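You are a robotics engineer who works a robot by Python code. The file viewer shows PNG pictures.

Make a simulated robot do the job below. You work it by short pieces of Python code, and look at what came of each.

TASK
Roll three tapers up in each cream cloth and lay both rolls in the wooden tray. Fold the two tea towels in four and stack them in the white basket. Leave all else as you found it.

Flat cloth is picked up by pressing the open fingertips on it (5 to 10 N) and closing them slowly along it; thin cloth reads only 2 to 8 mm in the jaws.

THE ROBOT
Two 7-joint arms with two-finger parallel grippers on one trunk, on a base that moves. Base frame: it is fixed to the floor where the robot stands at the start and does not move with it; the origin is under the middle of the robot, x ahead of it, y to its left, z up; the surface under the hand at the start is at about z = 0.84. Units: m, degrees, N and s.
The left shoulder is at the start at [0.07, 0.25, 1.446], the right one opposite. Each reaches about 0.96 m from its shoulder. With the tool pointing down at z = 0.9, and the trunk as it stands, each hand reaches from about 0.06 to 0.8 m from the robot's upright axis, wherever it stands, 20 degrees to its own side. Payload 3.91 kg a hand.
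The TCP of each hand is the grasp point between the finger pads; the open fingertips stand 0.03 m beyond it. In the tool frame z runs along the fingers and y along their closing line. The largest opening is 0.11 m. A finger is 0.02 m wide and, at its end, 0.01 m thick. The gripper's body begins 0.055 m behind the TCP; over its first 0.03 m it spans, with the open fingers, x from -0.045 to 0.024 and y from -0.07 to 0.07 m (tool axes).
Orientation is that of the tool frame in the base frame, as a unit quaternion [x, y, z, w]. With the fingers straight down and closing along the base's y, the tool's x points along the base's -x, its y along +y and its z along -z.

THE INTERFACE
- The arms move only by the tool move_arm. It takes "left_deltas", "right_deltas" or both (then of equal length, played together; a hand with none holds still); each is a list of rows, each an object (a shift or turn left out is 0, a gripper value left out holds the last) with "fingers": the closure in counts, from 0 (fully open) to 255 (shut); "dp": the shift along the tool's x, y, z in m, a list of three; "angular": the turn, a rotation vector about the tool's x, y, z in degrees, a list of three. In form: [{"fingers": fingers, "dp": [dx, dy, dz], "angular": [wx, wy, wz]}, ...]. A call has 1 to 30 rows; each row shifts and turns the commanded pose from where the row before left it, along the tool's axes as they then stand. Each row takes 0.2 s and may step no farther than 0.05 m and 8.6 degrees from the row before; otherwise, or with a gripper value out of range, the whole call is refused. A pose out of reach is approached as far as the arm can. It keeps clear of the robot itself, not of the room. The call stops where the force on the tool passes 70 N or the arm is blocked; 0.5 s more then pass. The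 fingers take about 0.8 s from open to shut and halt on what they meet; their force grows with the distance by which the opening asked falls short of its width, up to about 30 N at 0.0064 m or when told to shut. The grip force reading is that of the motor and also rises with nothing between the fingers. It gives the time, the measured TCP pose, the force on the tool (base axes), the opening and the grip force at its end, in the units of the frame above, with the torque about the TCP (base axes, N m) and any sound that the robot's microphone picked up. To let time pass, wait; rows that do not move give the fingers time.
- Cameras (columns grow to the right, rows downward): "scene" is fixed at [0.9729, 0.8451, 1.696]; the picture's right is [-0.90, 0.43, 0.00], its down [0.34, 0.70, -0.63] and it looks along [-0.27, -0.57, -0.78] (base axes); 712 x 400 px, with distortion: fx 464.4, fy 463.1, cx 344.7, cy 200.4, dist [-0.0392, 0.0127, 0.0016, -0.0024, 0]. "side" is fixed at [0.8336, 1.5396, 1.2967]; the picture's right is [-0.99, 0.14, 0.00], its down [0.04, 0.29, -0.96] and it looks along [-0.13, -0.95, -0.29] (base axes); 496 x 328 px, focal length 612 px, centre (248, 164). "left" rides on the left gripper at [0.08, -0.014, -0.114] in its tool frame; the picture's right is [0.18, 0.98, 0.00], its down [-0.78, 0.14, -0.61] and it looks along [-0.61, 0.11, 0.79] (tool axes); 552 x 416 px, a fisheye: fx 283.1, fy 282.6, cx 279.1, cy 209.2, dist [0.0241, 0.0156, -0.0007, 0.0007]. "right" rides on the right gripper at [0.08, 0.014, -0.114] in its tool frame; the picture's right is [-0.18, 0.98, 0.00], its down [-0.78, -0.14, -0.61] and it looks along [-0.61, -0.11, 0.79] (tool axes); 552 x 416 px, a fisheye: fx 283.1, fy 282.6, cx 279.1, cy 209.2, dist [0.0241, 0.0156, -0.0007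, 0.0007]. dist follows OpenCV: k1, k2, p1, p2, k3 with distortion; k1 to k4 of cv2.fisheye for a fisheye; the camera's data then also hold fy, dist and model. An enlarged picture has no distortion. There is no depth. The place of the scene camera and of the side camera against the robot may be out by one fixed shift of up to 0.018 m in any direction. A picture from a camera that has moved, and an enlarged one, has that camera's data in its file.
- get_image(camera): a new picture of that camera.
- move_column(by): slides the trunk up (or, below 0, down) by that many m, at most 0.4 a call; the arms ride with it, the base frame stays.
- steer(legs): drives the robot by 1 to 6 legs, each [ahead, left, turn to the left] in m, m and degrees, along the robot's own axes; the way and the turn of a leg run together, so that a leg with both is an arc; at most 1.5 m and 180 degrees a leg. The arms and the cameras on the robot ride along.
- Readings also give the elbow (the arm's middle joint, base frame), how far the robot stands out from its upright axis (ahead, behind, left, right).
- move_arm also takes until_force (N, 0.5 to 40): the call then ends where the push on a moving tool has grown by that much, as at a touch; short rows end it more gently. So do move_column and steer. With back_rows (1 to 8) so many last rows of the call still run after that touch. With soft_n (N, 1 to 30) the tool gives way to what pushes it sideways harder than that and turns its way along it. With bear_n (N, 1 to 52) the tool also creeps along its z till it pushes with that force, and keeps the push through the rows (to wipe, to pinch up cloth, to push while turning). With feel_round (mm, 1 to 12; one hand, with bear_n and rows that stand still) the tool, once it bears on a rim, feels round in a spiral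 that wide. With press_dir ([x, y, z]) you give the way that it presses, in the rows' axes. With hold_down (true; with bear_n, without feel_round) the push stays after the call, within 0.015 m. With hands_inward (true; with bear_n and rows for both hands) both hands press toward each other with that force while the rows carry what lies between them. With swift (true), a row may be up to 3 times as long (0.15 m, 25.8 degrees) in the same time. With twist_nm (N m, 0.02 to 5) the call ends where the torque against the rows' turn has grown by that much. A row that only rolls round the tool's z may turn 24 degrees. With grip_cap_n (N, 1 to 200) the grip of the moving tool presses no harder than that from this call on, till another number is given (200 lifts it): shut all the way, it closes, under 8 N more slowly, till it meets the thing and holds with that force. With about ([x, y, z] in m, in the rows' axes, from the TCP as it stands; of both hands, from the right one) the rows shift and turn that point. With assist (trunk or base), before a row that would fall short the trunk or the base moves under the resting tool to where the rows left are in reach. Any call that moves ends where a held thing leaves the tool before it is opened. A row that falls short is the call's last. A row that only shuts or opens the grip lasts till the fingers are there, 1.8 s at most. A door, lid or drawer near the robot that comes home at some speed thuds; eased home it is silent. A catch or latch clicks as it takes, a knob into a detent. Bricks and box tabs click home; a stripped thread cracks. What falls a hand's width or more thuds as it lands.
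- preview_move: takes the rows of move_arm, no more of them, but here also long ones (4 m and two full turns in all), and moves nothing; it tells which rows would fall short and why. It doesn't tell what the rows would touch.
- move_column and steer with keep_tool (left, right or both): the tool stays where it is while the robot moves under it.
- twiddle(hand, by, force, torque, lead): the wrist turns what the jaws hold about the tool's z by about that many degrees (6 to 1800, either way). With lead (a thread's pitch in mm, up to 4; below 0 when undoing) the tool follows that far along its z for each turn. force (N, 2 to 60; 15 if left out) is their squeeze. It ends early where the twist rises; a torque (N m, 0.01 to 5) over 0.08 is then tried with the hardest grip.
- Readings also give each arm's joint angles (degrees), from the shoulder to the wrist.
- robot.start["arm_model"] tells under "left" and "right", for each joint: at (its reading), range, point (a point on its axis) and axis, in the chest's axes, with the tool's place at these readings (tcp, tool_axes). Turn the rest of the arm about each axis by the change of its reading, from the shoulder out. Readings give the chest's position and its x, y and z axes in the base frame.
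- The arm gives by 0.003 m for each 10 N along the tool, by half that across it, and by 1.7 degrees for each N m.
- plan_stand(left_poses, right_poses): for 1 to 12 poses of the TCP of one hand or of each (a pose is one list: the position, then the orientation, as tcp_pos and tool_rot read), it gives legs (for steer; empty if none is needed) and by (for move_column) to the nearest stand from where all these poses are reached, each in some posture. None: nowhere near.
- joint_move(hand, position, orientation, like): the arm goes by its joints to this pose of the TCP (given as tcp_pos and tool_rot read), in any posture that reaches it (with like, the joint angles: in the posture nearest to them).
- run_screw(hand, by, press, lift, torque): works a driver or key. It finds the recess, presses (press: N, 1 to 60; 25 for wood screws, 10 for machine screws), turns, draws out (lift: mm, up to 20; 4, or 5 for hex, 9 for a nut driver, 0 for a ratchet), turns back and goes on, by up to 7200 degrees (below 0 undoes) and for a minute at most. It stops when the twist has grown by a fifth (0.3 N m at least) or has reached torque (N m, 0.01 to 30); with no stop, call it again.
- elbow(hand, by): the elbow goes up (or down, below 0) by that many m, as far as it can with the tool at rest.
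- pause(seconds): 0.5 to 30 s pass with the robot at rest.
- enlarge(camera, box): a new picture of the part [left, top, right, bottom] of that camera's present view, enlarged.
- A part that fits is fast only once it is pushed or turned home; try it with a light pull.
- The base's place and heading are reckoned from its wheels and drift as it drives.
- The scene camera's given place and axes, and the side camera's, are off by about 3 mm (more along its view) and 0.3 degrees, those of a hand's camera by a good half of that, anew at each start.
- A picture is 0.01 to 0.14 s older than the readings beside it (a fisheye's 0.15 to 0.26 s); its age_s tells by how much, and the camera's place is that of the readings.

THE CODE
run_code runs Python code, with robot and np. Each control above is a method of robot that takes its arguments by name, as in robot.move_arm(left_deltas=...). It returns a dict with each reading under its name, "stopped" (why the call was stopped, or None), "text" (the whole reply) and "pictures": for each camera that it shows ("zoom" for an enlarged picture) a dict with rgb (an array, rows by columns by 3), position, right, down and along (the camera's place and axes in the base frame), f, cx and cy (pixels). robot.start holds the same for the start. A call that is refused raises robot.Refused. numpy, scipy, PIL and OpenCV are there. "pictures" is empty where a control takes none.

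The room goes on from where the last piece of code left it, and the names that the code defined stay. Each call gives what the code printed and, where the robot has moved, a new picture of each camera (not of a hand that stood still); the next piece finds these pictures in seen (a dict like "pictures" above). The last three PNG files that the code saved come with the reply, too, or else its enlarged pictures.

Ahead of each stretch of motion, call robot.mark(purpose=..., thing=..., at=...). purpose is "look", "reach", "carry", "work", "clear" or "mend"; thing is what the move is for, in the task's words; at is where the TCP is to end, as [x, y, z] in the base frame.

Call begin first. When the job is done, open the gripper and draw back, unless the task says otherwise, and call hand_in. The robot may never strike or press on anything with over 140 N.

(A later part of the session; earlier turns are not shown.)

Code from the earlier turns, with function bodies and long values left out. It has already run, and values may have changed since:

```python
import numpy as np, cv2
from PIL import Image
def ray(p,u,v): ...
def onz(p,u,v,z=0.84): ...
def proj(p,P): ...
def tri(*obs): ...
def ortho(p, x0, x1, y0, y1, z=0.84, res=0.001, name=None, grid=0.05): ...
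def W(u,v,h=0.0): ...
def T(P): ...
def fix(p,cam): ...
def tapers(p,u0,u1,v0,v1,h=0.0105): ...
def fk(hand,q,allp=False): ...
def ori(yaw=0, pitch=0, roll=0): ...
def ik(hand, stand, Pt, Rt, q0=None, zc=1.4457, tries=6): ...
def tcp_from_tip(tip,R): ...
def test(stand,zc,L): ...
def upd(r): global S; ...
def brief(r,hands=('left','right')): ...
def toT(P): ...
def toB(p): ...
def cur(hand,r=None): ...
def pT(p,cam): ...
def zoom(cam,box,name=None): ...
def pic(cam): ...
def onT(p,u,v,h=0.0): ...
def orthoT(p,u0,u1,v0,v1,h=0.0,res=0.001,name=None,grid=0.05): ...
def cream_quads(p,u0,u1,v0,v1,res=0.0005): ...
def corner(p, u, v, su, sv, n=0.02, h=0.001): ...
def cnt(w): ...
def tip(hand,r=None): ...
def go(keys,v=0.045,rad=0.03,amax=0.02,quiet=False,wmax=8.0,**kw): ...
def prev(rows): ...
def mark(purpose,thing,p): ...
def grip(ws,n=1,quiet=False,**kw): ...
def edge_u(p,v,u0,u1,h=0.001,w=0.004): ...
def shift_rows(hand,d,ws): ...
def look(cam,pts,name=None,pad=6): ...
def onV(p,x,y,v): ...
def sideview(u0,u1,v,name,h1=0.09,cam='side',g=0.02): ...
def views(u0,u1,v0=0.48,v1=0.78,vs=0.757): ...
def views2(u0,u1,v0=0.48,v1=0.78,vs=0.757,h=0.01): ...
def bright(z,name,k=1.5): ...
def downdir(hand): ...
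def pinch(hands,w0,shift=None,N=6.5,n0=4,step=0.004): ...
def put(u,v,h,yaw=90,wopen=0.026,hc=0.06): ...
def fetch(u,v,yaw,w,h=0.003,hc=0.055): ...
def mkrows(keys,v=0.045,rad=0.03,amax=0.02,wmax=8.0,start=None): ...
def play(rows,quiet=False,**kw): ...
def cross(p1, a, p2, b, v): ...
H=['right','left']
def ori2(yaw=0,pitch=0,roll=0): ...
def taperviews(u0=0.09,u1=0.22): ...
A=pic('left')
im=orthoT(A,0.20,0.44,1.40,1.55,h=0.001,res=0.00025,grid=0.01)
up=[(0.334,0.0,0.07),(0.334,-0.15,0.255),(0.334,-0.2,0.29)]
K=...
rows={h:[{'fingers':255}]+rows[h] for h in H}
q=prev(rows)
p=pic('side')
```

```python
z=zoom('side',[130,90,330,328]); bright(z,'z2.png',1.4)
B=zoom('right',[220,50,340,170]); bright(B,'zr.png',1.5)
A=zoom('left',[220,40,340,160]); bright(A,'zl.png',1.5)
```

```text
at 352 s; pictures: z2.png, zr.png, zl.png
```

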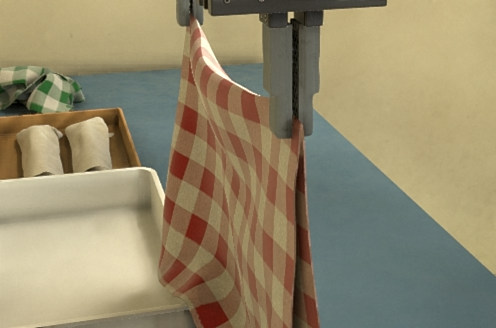

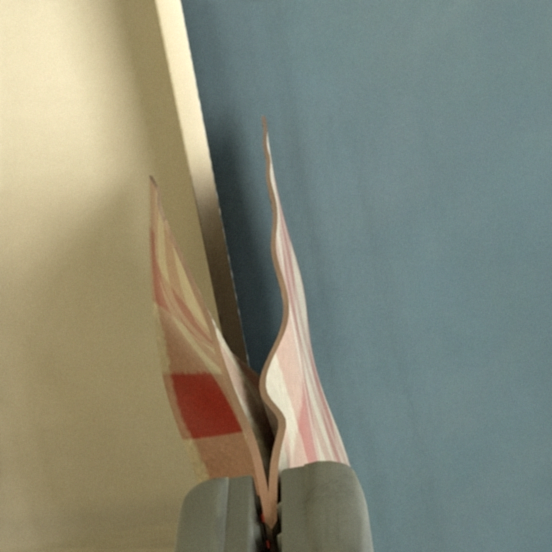

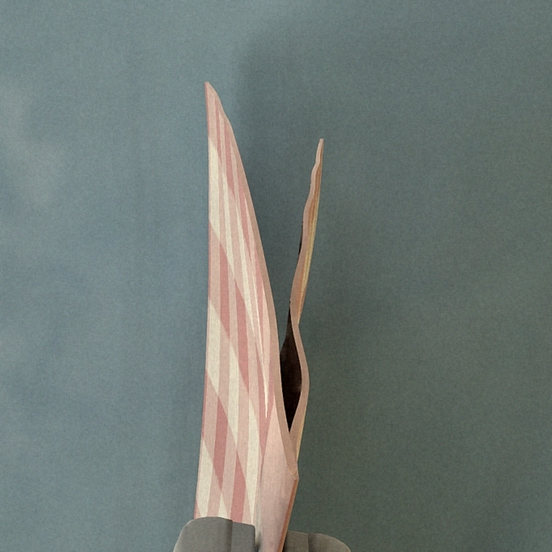

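```python
dn=[(0.320,0.338,0),(0.316,0.30,0),(0.287,0.255,-6),(0.212,0.17,-18),(0.114,0.07,-32),(0.066,0.023,-39),(0.046,0.014,-40)]
K={'right':[((u,0.9405,h),ori(90,p),None) for u,h,p in dn],'left':[((u+(0.004 if i>2 else -0.001),1.2855,h-(0.005 if i<5 else 0)),ori(-90,p),None) for i,(u,h,p) in enumerate(dn)]}
rows=mkrows(K,v=[0.015,0.012,0.018,0.024,0.024,0.016,0.008],rad=0.02,amax=0.008)
q=prev(rows); assert 'every row' in q['text']
r=play(rows)
z=zoom('side',[150,200,496,328]); bright(z,'z2.png',1.4)
A=pic('left'); B=pic('right')
ims=[orthoT(p,-0.02,0.38,0.88,1.36,h=0.003,res=0.0007,grid=0.02) for p in(A,B)]
Image.fromarray(np.clip(np.hstack(ims)*1.4,0,255).astype(np.uint8)).save('o1.png')
```

```text
29 rows: every row is in reach
t 358.9 stopped: None
  right tip [0.047  0.9402 0.0148] z [ 0.64  0.01 -0.77] y [-0.77 -0.   -0.64] F [0.0, 0.0, 2.5] w 0.0024 g 30.2 q [21.7, 36.4, -109.7, 116.4, -29.3, -87.3, 19.5] el [-0.02  0.59  0.29]
  left tip [0.0499 1.2869 0.015 ] z [ 0.64  0.   -0.77] y [ 0.77 -0.01  0.64] F [0.5, -1.2, 1.6] w 0.0028 g 13.1 q [21.0, 50.5, -108.6, 119.3, -33.8, -77.5, 21.8] el [-0.04  1.61  0.35]
at 359 s; pictures: scene, right, left, side, z2.png, o1.png
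```

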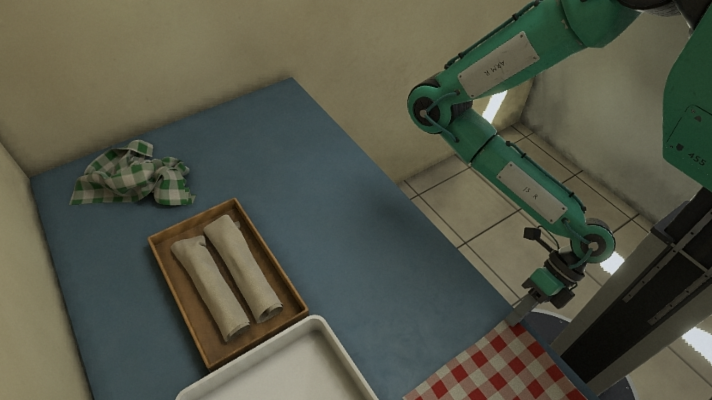

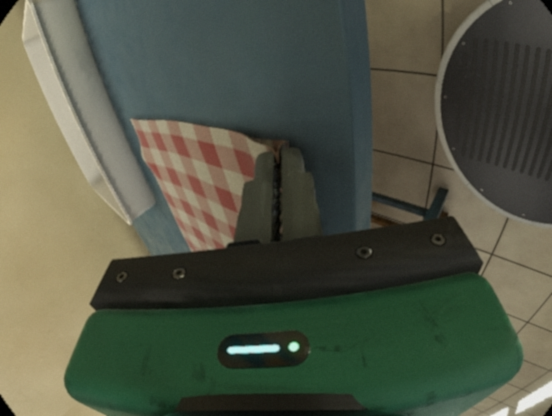

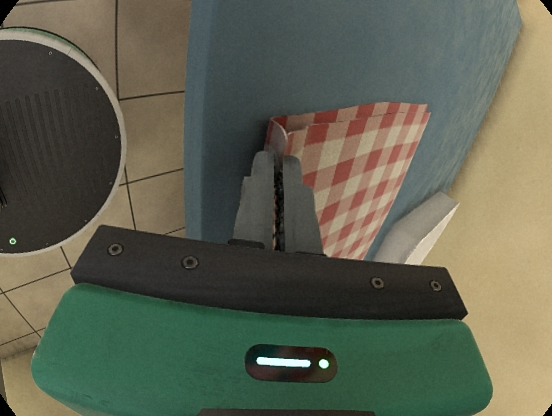

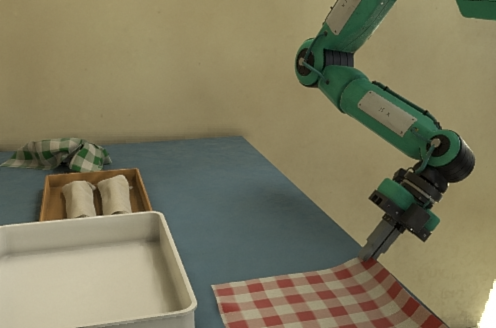

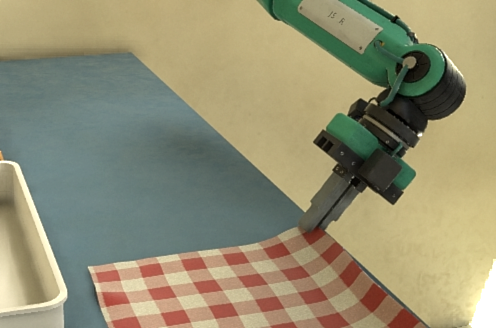

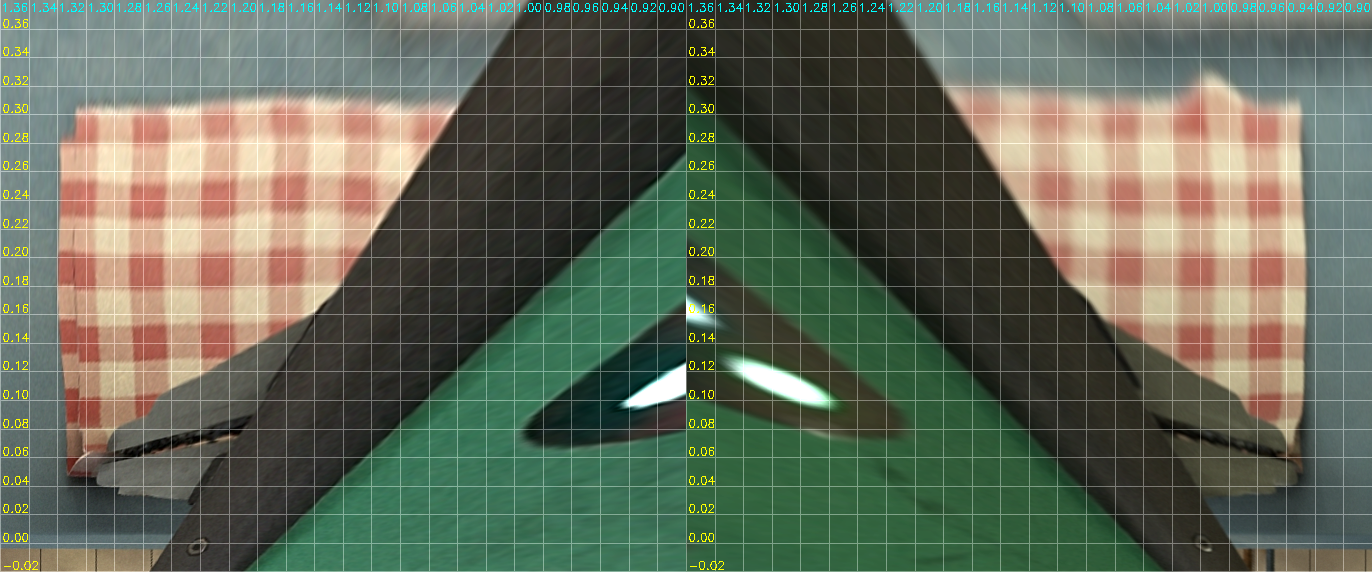

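```python
B=zoom('right',[120,90,320,200]); bright(B,'zr.png',1.5)
A=zoom('left',[245,85,445,195]); bright(A,'zl.png',1.5)
zs=zoom('scene',[395,300,545,400]); bright(zs,'z3.png',1.6)
```

```text
at 359 s; pictures: zr.png, zl.png, z3.png
```

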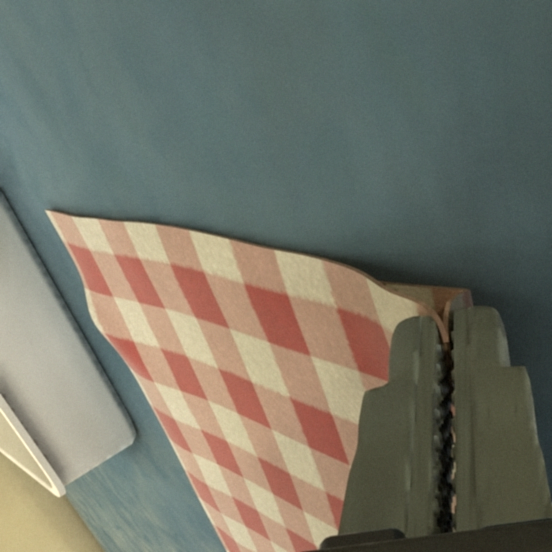

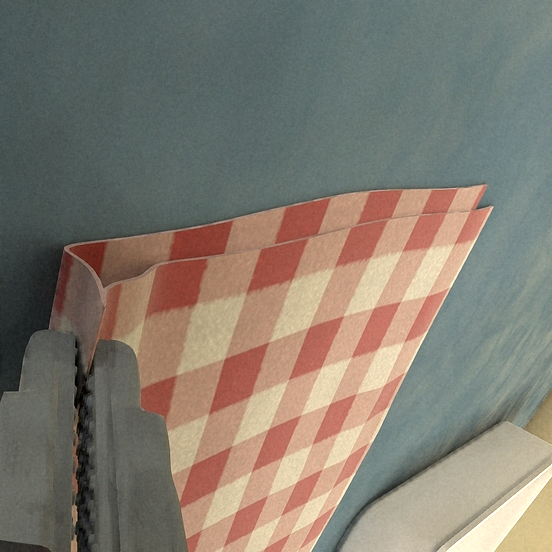

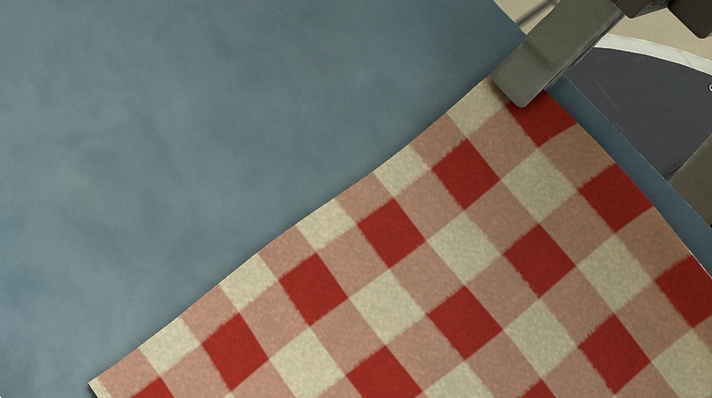

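```python
mark('clear','red tea towel',(0.16,1.118,0.10))
K={'right':[((0.043,0.9402,0.019),None,0.011),((0.02,0.9402,0.043),None,0.016),((0.02,0.97,0.09),ori(70,-28),0.03),((0.05,1.09,0.11),ori(10,-4),0.053),((0.054,1.118,0.09),ori(0,0),0.053)],
   'left':[((0.046,1.2869,0.019),None,0.011),((0.021,1.2869,0.047),None,0.016),((0.08,1.28,0.10),ori(-70,-26),0.03),((0.255,1.16,0.11),ori(-10,-4),0.053),((0.268,1.118,0.09),ori(0,0),0.053)]}
rows=mkrows(K,v=[0.003,0.012,0.03,0.04,0.02],rad=0.015); q=prev(rows); assert 'every row' in q['text']
r=play(rows)
A=pic('left'); B=pic('right')
ims=[orthoT(p,-0.02,0.38,0.88,1.36,h=0.003,res=0.0007,grid=0.02) for p in(A,B)]
Image.fromarray(np.clip(np.hstack(ims)*1.4,0,255).astype(np.uint8)).save('o1.png')
```

```text
20 rows: every row is in reach
t 363.4 stopped: None
  right tip [0.0528 1.1181 0.0895] z [ 0. -0. -1.] y [-0.01  1.   -0.  ] F [0.2, -0.2, 0.2] w 0.0524 g 0.0 q [2.3, 5.0, -62.3, 113.0, 4.3, -109.3, 63.7] el [-0.11  0.8   0.21]
  left tip [0.267  1.1169 0.0887] z [ 0.  0. -1.] y [0. 1. 0.] F [0.0, -0.4, -0.2] w 0.0528 g 0.0 q [33.6, 20.4, -64.3, 98.3, 38.6, -95.3, 62.7] el [0.08 1.44 0.29]
at 363 s; pictures: scene, right, left, side, o1.png
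```

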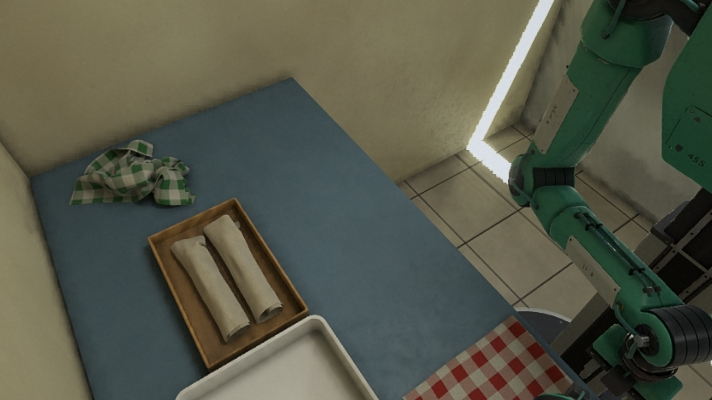

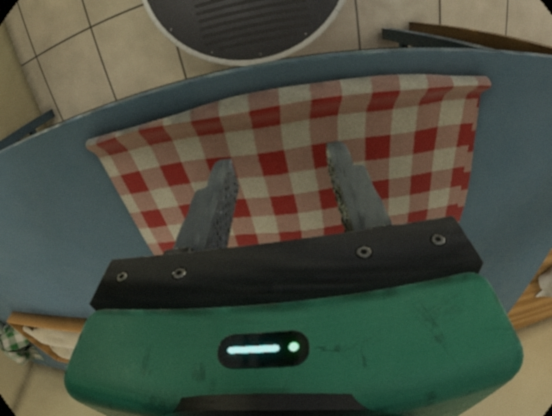

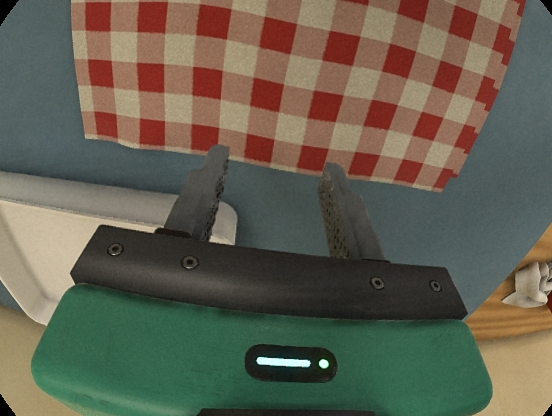

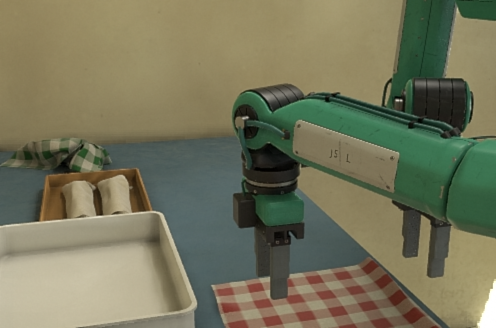

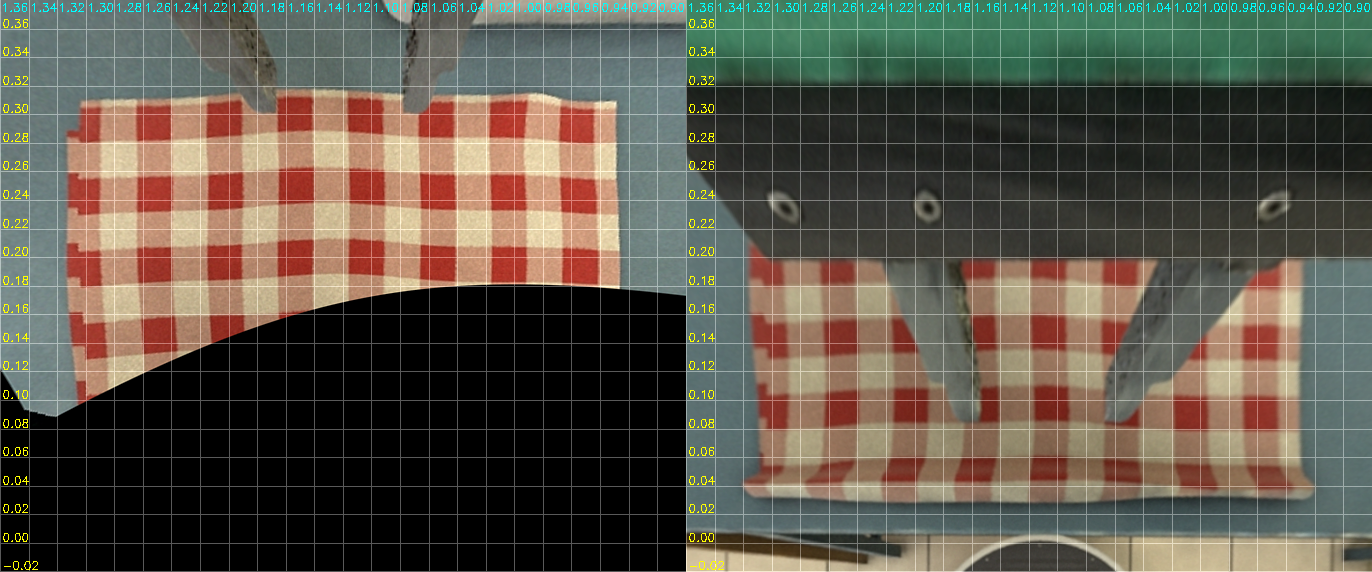

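```python
mark('reach','red tea towel',(0.165,1.113,0.0))
go({'right':[((0.059,1.112,0.022),ori(0),None)],'left':[((0.271,1.113,0.022),ori(0),None)]},v=0.03,quiet=True)
go({'right':[((0.059,1.112,0.0045),None,None)],'left':[((0.271,1.113,0.0035),None,None)]},v=0.01,quiet=True)
r=pinch(H,0.053,{'right':(0.004,0,0),'left':(-0.004,0,0)},N=7.5,n0=3,step=0.005)
A=zoom('left',[170,40,390,260]); B=zoom('right',[170,40,390,260])
Image.fromarray(np.clip(np.hstack([A['rgb'],B['rgb']])*1.4,0,255).astype(np.uint8)).save('o0.png')
A=pic('left'); B=pic('right')
ims=[orthoT(p,-0.02,0.38,0.88,1.36,h=0.003,res=0.0007,grid=0.02) for p in(A,B)]
Image.fromarray(np.clip(np.hstack(ims)*1.4,0,255).astype(np.uint8)).save('o1.png')
```

```text
t 366.6 stopped: None
  right tip [5.9000e-02 1.1128e+00 3.0000e-04] z [ 0.01  0.   -1.  ] y [-0.01  1.    0.  ] F [-0.6, -0.3, 6.0] w 0.0524 g 0.0 q [1.6, 7.3, -62.4, 101.0, 4.6, -94.9, 62.7] el [-0.11  0.78  0.21]
  left tip [2.7050e-01 1.1122e+00 5.0000e-04] z [ 0.  0. -1.] y [0. 1. 0.] F [-0.8, 0.4, 9.1] w 0.0528 g 0.0 q [30.8, 17.7, -67.5, 85.6, 34.9, -83.8, 59.0] el [0.07 1.42 0.28]
t 374.5 stopped: None
  right tip [6.3700e-02 1.1133e+00 3.0000e-04] z [ 0.    0.01 -1.  ] y [-0.    1.    0.01] F [-0.4, 0.9, 6.5] w 0.003 g 4.3 q [1.8, 7.1, -61.8, 100.7, 5.0, -94.9, 62.3] el [-0.11  0.78  0.21]
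  left tip [2.6730e-01 1.1122e+00 3.0000e-04] z [ 0.  0. -1.] y [0. 1. 0.] F [-0.1, 1.4, 9.0] w 0.0024 g 5.2 q [30.5, 17.7, -67.4, 86.0, 34.7, -84.2, 59.2] el [0.07 1.42 0.28]
at 375 s; pictures: scene, right, left, side, o0.png, o1.png
```

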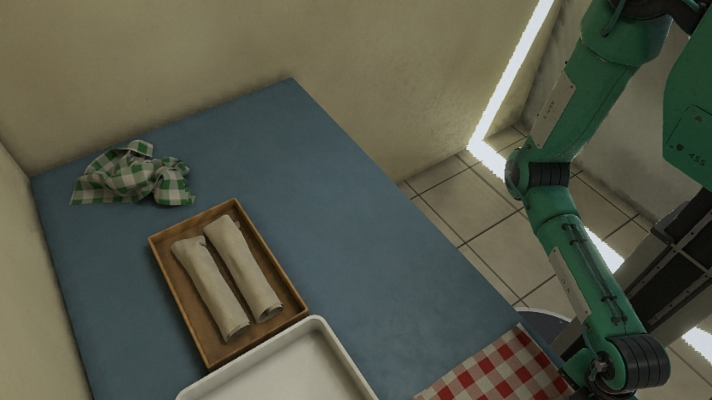

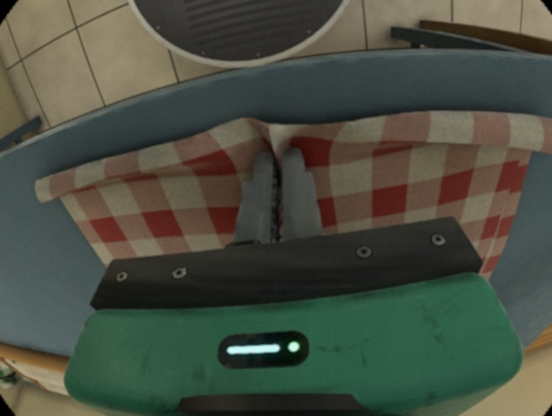

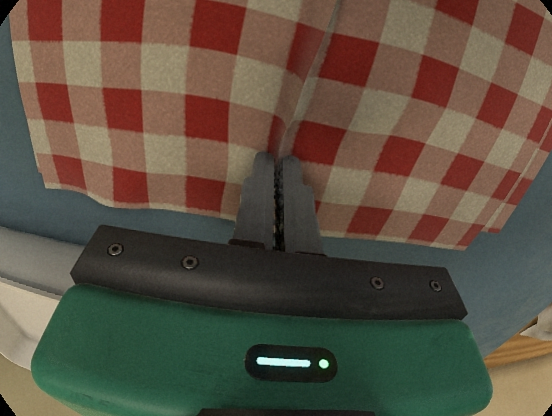

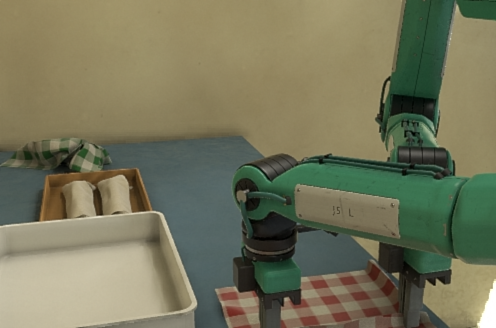

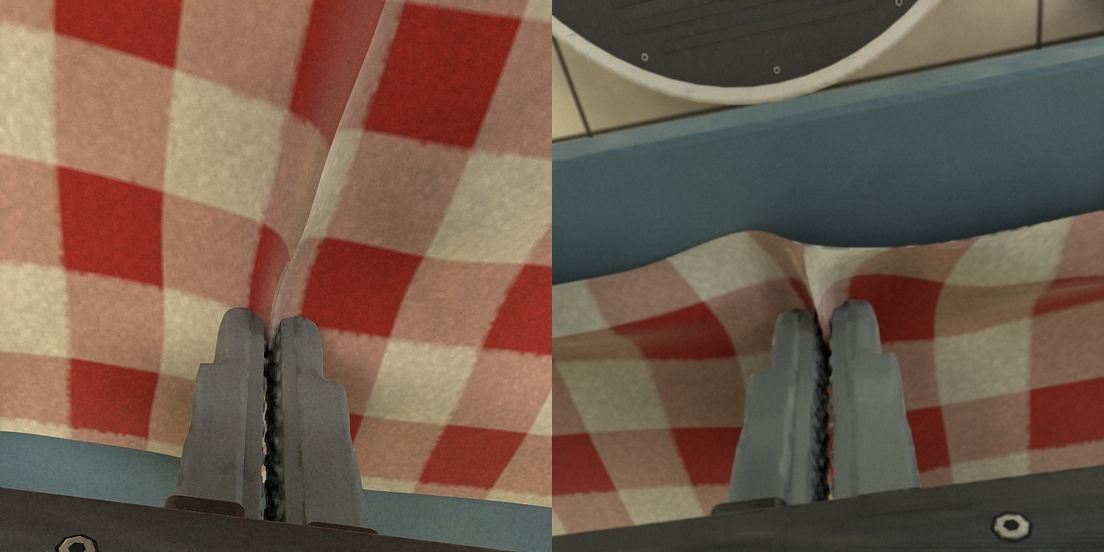

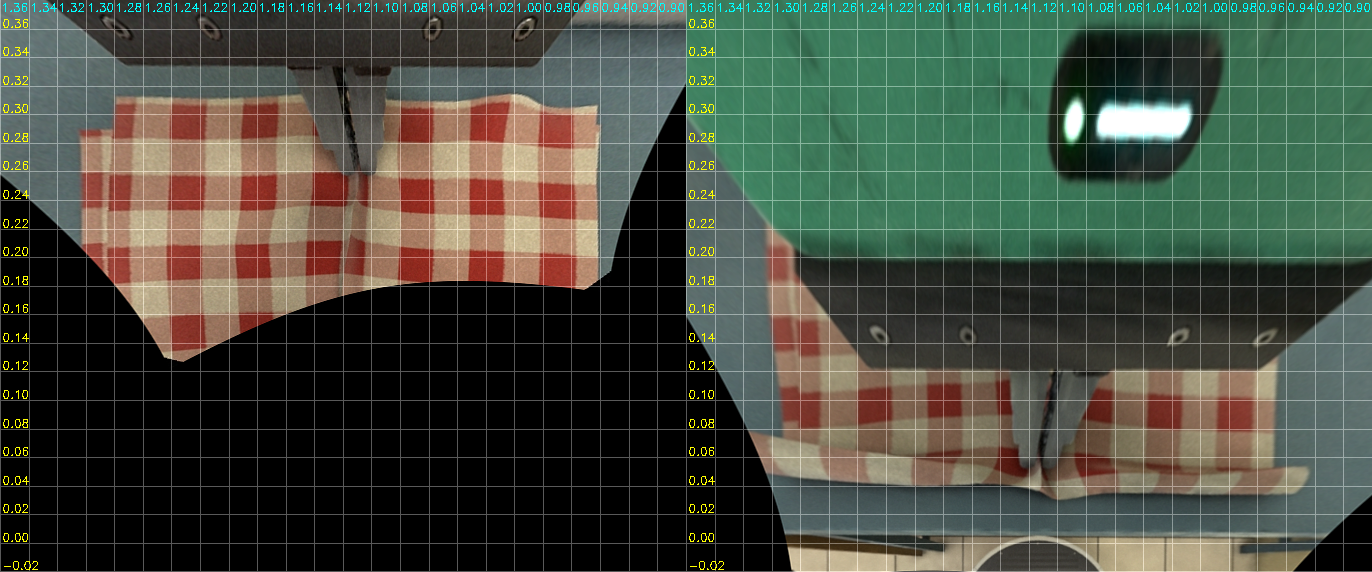

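```python
mark('work','red tea towel (even up the layers)',(0.14,1.115,0.006))
rows=mkrows({'right':[((0.063,1.1133,0.007),None,0.0),((0.035,1.114,0.007),None,0.0)],'left':[((0.266,1.1125,0.007),None,0.0),((0.237,1.119,0.006),None,0.0)]},v=[0.004,0.006],rad=0.004)
rows={h:[{'fingers':255}]+rows[h] for h in H}
r=play(rows)
A=pic('left'); B=pic('right')
ims=[orthoT(p,-0.02,0.38,0.88,1.36,h=0.003,res=0.0007,grid=0.02) for p in(A,B)]
Image.fromarray(np.clip(np.hstack(ims)*1.4,0,255).astype(np.uint8)).save('o1.png')
```

```text
t 377.5 stopped: None
  right tip [0.0356 1.1127 0.0034] z [-0.  0. -1.] y [-0.  1.  0.] F [0.1, 0.1, 0.3] w 0.0022 g 30.5 q [-0.8, 7.8, -63.4, 103.2, 2.8, -95.6, 63.8] el [-0.13  0.78  0.21]
  left tip [0.2368 1.1194 0.0031] z [-0.  0. -1.] y [0. 1. 0.] F [0.3, -0.8, 0.0] w 0.0024 g 5.0 q [27.9, 20.2, -67.8, 91.6, 33.3, -85.4, 61.6] el [0.05 1.44 0.27]
at 378 s; pictures: scene, right, left, side, o1.png
```

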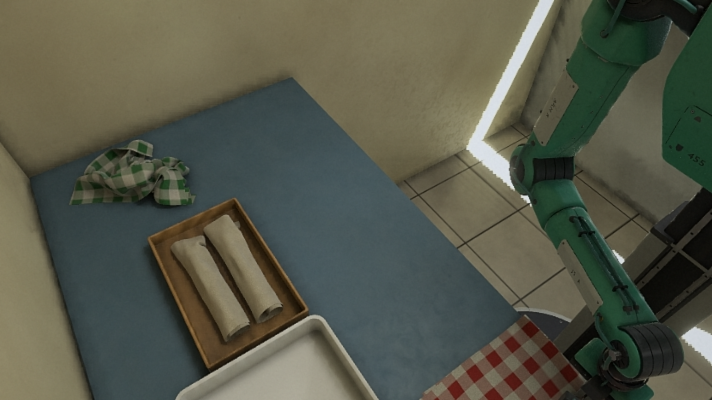

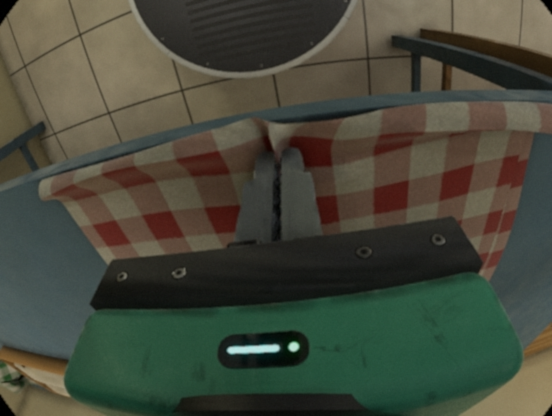

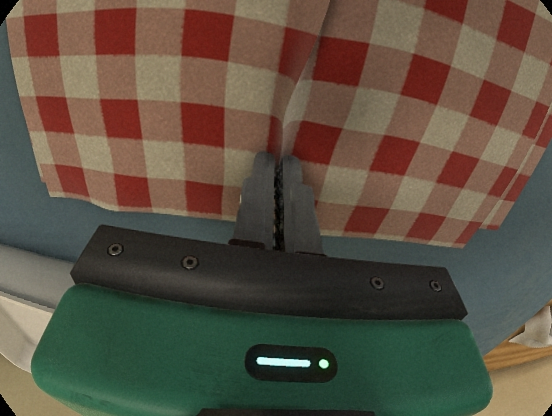

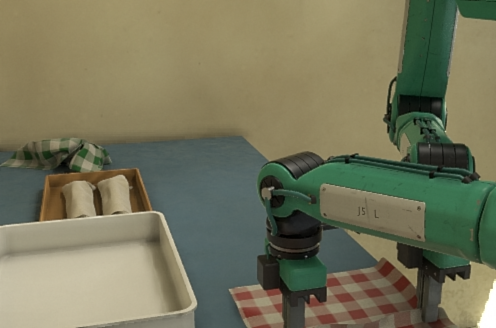

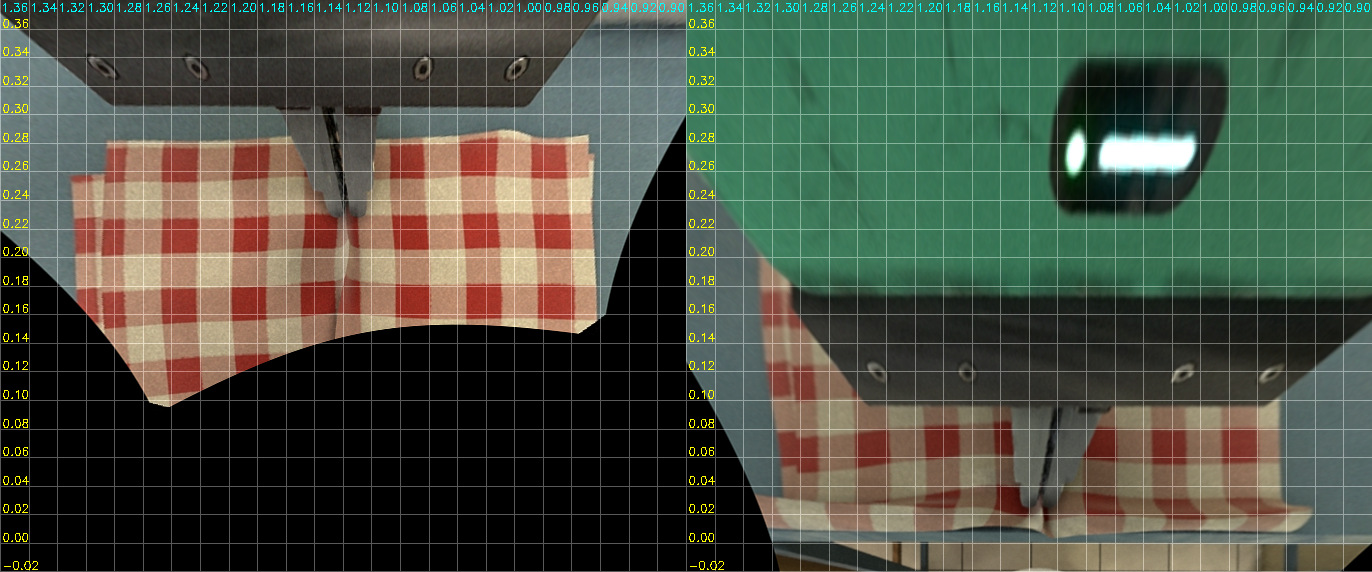

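```python
mark('work','red tea towel (fold in four)',(0.17,1.115,0.06))
go({'right':[((0.05,1.1127,0.055),None,None)],'left':[((0.254,1.1194,0.055),None,None)]},v=0.012)
A=pic('left'); B=pic('right')
ims=[orthoT(p,-0.02,0.38,0.88,1.36,h=0.003,res=0.0007,grid=0.02) for p in(A,B)]
Image.fromarray(np.clip(np.hstack(ims)*1.4,0,255).astype(np.uint8)).save('o1.png')
z=zoom('side',[190,230,430,328]); bright(z,'z2.png',1.4)
```

```text
t 379.3 stopped: None
  right tip [0.0493 1.113  0.0556] z [-0.    0.01 -1.  ] y [-0.    1.    0.01] F [0.3, -0.2, 0.0] w 0.0022 g 30.5 q [0.7, 6.6, -61.9, 109.5, 3.8, -103.8, 62.9] el [-0.12  0.79  0.21]
  left tip [0.2536 1.1194 0.0545] z [-0.  0. -1.] y [0. 1. 0.] F [-0.2, -0.3, -0.2] w 0.0024 g 4.6 q [30.7, 20.6, -65.4, 96.3, 36.1, -91.7, 62.0] el [0.07 1.44 0.28]
at 379 s; pictures: scene, right, left, side, o1.png, z2.png
```

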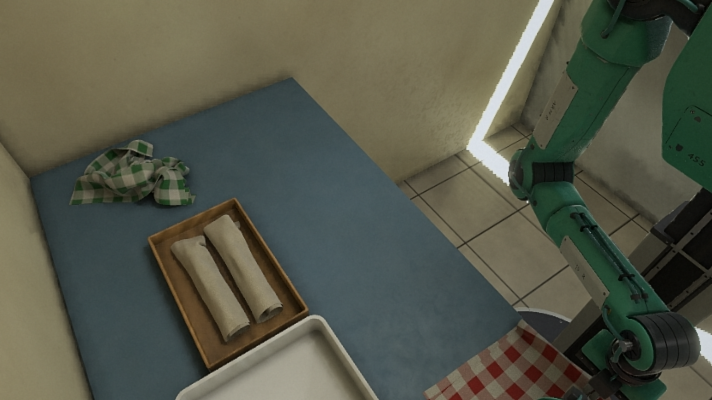

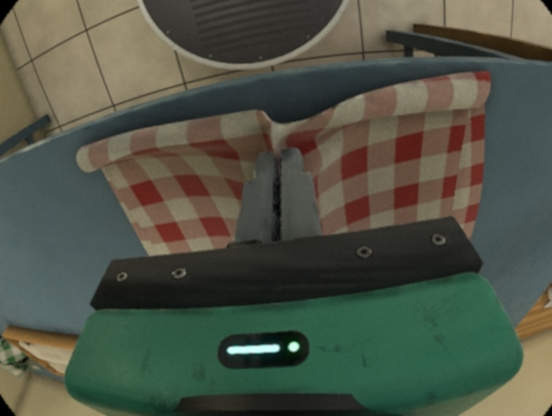

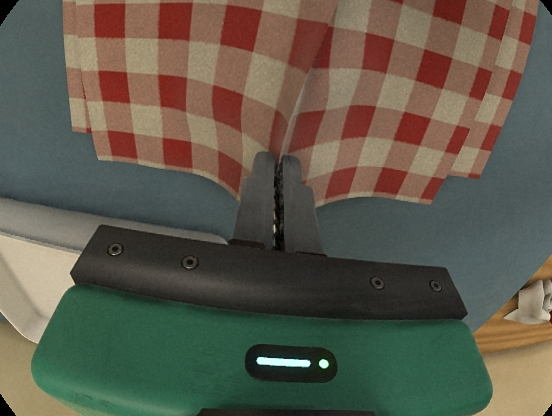

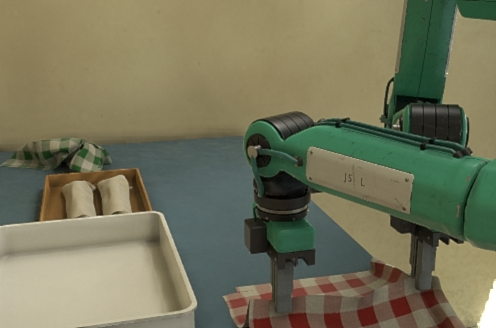

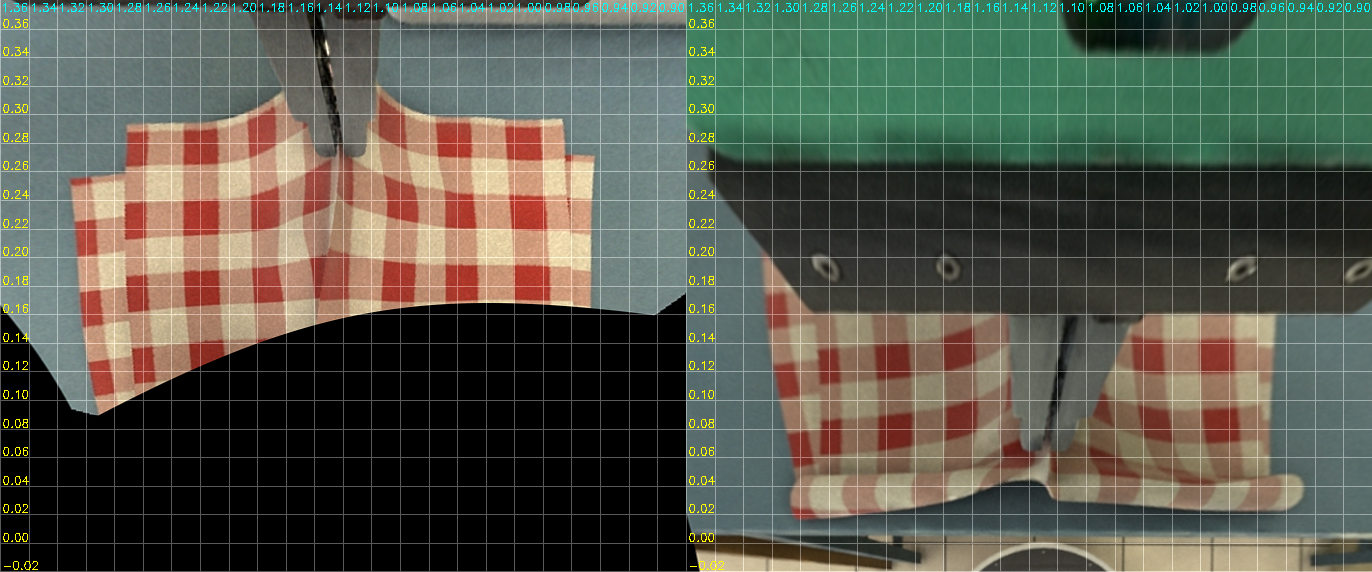

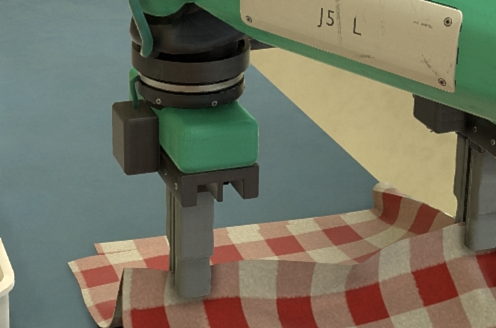

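```python
mark('mend','red tea towel (even up the layers)',(0.28,1.12,0.05))
K={'right':[((0.05,1.113,0.008),None,0.0),((0.05,1.113,0.008),None,0.03),((0.055,1.11,0.06),None,0.04),((0.24,0.99,0.075),None,0.05),((0.28,0.975,0.055),None,0.05)],
   'left':[((0.254,1.119,0.008),None,0.0),((0.254,1.119,0.008),None,0.03),((0.256,1.125,0.06),None,0.04),((0.274,1.24,0.07),None,0.05),((0.277,1.268,0.055),None,0.05)]}
K1={h:K[h][:1] for h in H}; go(K1,v=0.016,quiet=True); grip({'right':0.03,'left':0.03},quiet=True)
rows=mkrows({h:K[h][2:] for h in H},v=[0.02,0.04,0.025],rad=0.02); q=prev(rows); assert 'every row' in q['text']
r=play(rows)
def both(u0=-0.02,u1=0.38,v0=0.88,v1=1.36,h=0.003,res=0.0007,name='o1.png',grid=0.02):
    A=pic('left'); B=pic('right')
    ims=[orthoT(p,u0,u1,v0,v1,h=h,res=res,grid=grid) for p in(A,B)]
    Image.fromarray(np.clip(np.hstack(ims)*1.4,0,255).astype(np.uint8)).save(name)
both()
```

```text
12 rows: every row is in reach
t 385.0 stopped: None
  right tip [0.2803 0.9761 0.0546] z [-0.  0. -1.] y [-0.  1.  0.] F [0.0, -0.2, 0.3] w 0.0502 g 0.1 q [18.7, 15.0, -43.2, 95.2, 23.8, -98.4, 43.5] el [0.01 0.73 0.24]
  left tip [0.2781 1.2672 0.0545] z [-0.  0. -1.] y [0. 1. 0.] F [0.2, 0.1, -0.3] w 0.0496 g 0.0 q [29.5, 37.4, -59.9, 99.8, 43.9, -84.9, 51.3] el [0.04 1.55 0.32]
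at 385 s; pictures: scene, right, left, side, o1.png
```

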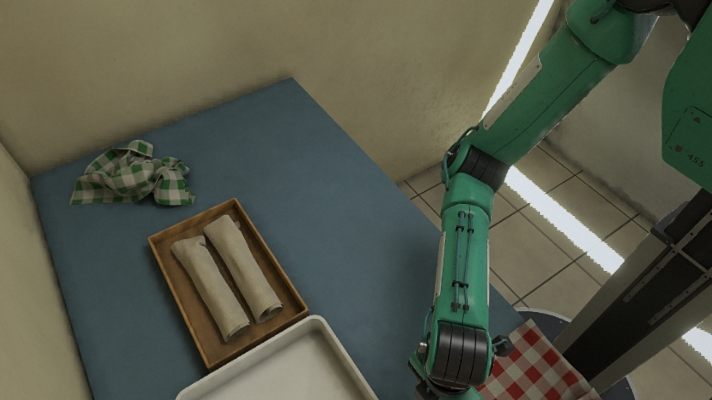

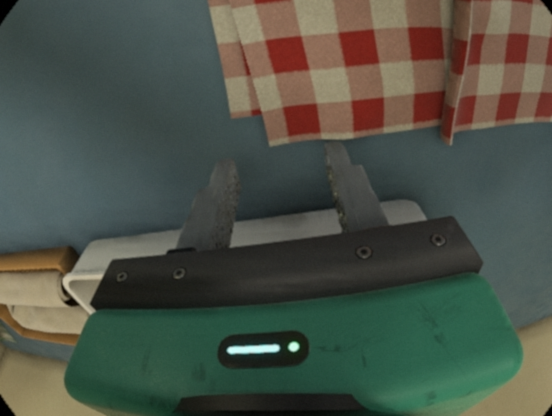

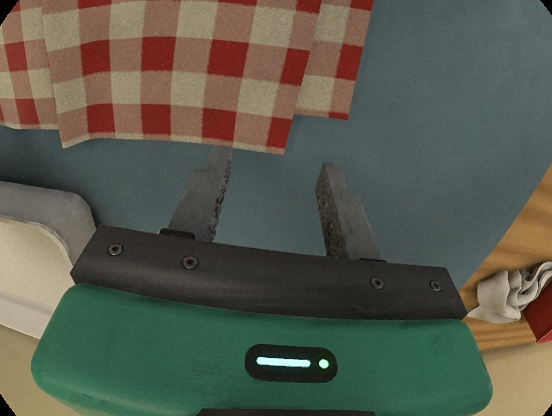

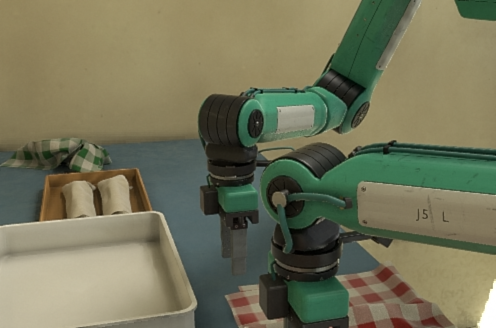

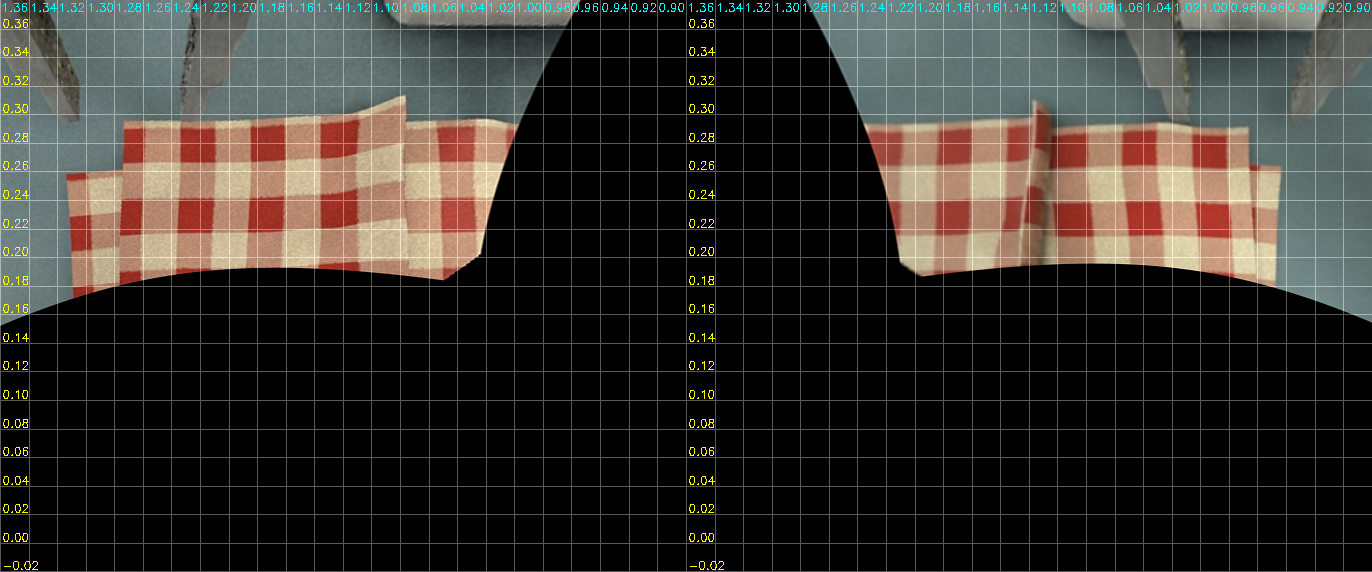

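```python
def trial(path,vr=1.0,vl=1.255,yaw=(0,0)):
    K={'right':[((u,vr,h),ori(yaw[0],p),None) for u,h,p in path],'left':[((u,vl,h),ori(yaw[1],p),None) for u,h,p in path]}
    rows=mkrows(K,v=0.045,rad=0.02); return prev(rows)
for p in (20,35,50):
    print(p); trial([(0.275,0.01,0),(0.2,0.17,15),(0.0,0.275,p),(0.24,0.02,10)])
print('full')
for p in (0,20,40):
    print(p); trial([(0.275,0.01,0),(0.28,0.3,-15),(0.33,0.58,-45),(0.2,0.44,-20),(0.04,0.285,p),(0.29,0.02,5)])
```

```text
20
20 rows: left hand would fall short: row 11 (row 11: joint 4 at its end (1 is at the shoulder); short by 0.021 m and 0.0 degrees; another posture of the arm reaches the last pose; with assist the robot looks for a place from which the rows are in reach)
35
20 rows: every row is in reach
50
20 rows: every row is in reach
full
0
33 rows: left hand would fall short: row 10, 11, 12, 13 (row 10: joint 4 at its end (1 is at the shoulder); short by 0.071 m and 8.0 degrees; another posture of the arm reaches the last pose; with assist the robot looks for a place from which the rows are in reach)
right hand would fall short: row 12 (row 12: joint 4 at its end (1 is at the shoulder); short by 0.085 m and 8.0 degrees; another posture of the arm reaches the last pose; with assist the robot looks for a place from which the rows are in reach)
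20
34 rows: left hand would fall short: row 10, 11, 12 (row 10: joint 4 at its end (1 is at the shoulder); short by 0.042 m and 6.0 degrees; another posture of the arm reaches the last pose; with assist the robot looks for a place from which the rows are in reach)
40
36 rows: left hand would fall short: row 10 (row 10: joint 4 at its end (1 is at the shoulder); short by 0.023 m and 4.0 degrees; another posture of the arm reaches the last pose; with assist the robot looks for a place from which the rows are in reach)
at 385 s; pictures: scene, side
```

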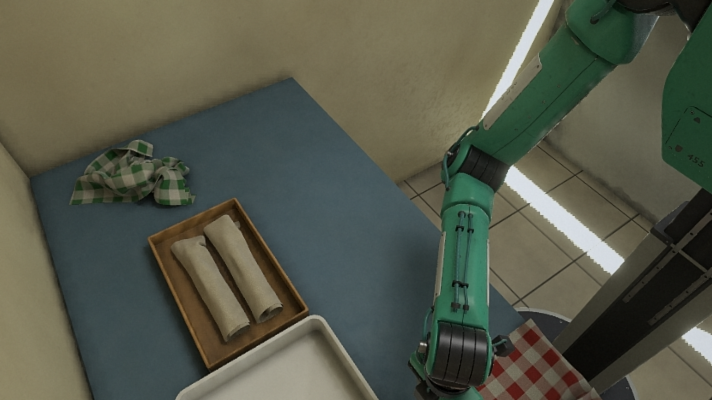

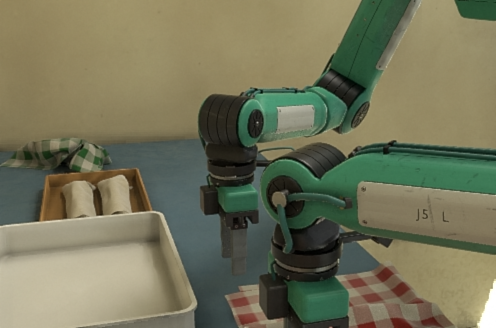

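```python
mark('reach','red tea towel corners',(0.276,1.12,0.0))
go({'right':[((0.274,1.002,0.018),None,0.047)],'left':[((0.2775,1.237,0.018),None,0.047)]},v=0.025,quiet=True)
go({'right':[((0.274,1.003,0.003),None,None)],'left':[((0.2775,1.236,0.0025),None,None)]},v=0.01,quiet=True)
def pinch2(hands,w0,shift=None,N=7.5,n0=3,step=0.006):
    play({h:[{}]*n0 for h in hands},quiet=True,bear_n=N,press_dir=downdir(hands[0]))
    k=max(2,int(round((w0-0.011)/step))); ws=list(np.linspace(w0,0.011,k+1)[1:])+[0.0]
    rows={h:shift_rows(h,(shift or {}).get(h,(0,0,0)),ws)+[{}]*2 for h in hands}
    return play(rows,bear_n=N,press_dir=downdir(hands[0]))
r=pinch2(H,0.047)
A=zoom('left',[170,40,390,260]); B=zoom('right',[170,40,390,260])
Image.fromarray(np.clip(np.hstack([A['rgb'],B['rgb']])*1.4,0,255).astype(np.uint8)).save('o0.png')
both(0.12,0.36)
```

```text
t 395.7 stopped: None
  right tip [2.7490e-01 1.0032e+00 1.0000e-03] z [ 0.  0. -1.] y [-0.01  1.    0.  ] F [-0.7, -1.5, 9.9] w 0.0024 g 30.7 q [17.5, 11.4, -45.7, 86.8, 20.3, -91.0, 43.4] el [-0.    0.75  0.23]
  left tip [2.7790e-01 1.2356e+00 4.0000e-04] z [-0.  0. -1.] y [0. 1. 0.] F [-0.2, 0.0, 6.4] w 0.003 g 7.2 q [27.9, 31.2, -61.9, 91.3, 39.6, -80.5, 50.9] el [0.04 1.51 0.3 ]
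at 396 s; pictures: scene, right, left, side, o0.png, o1.png
```

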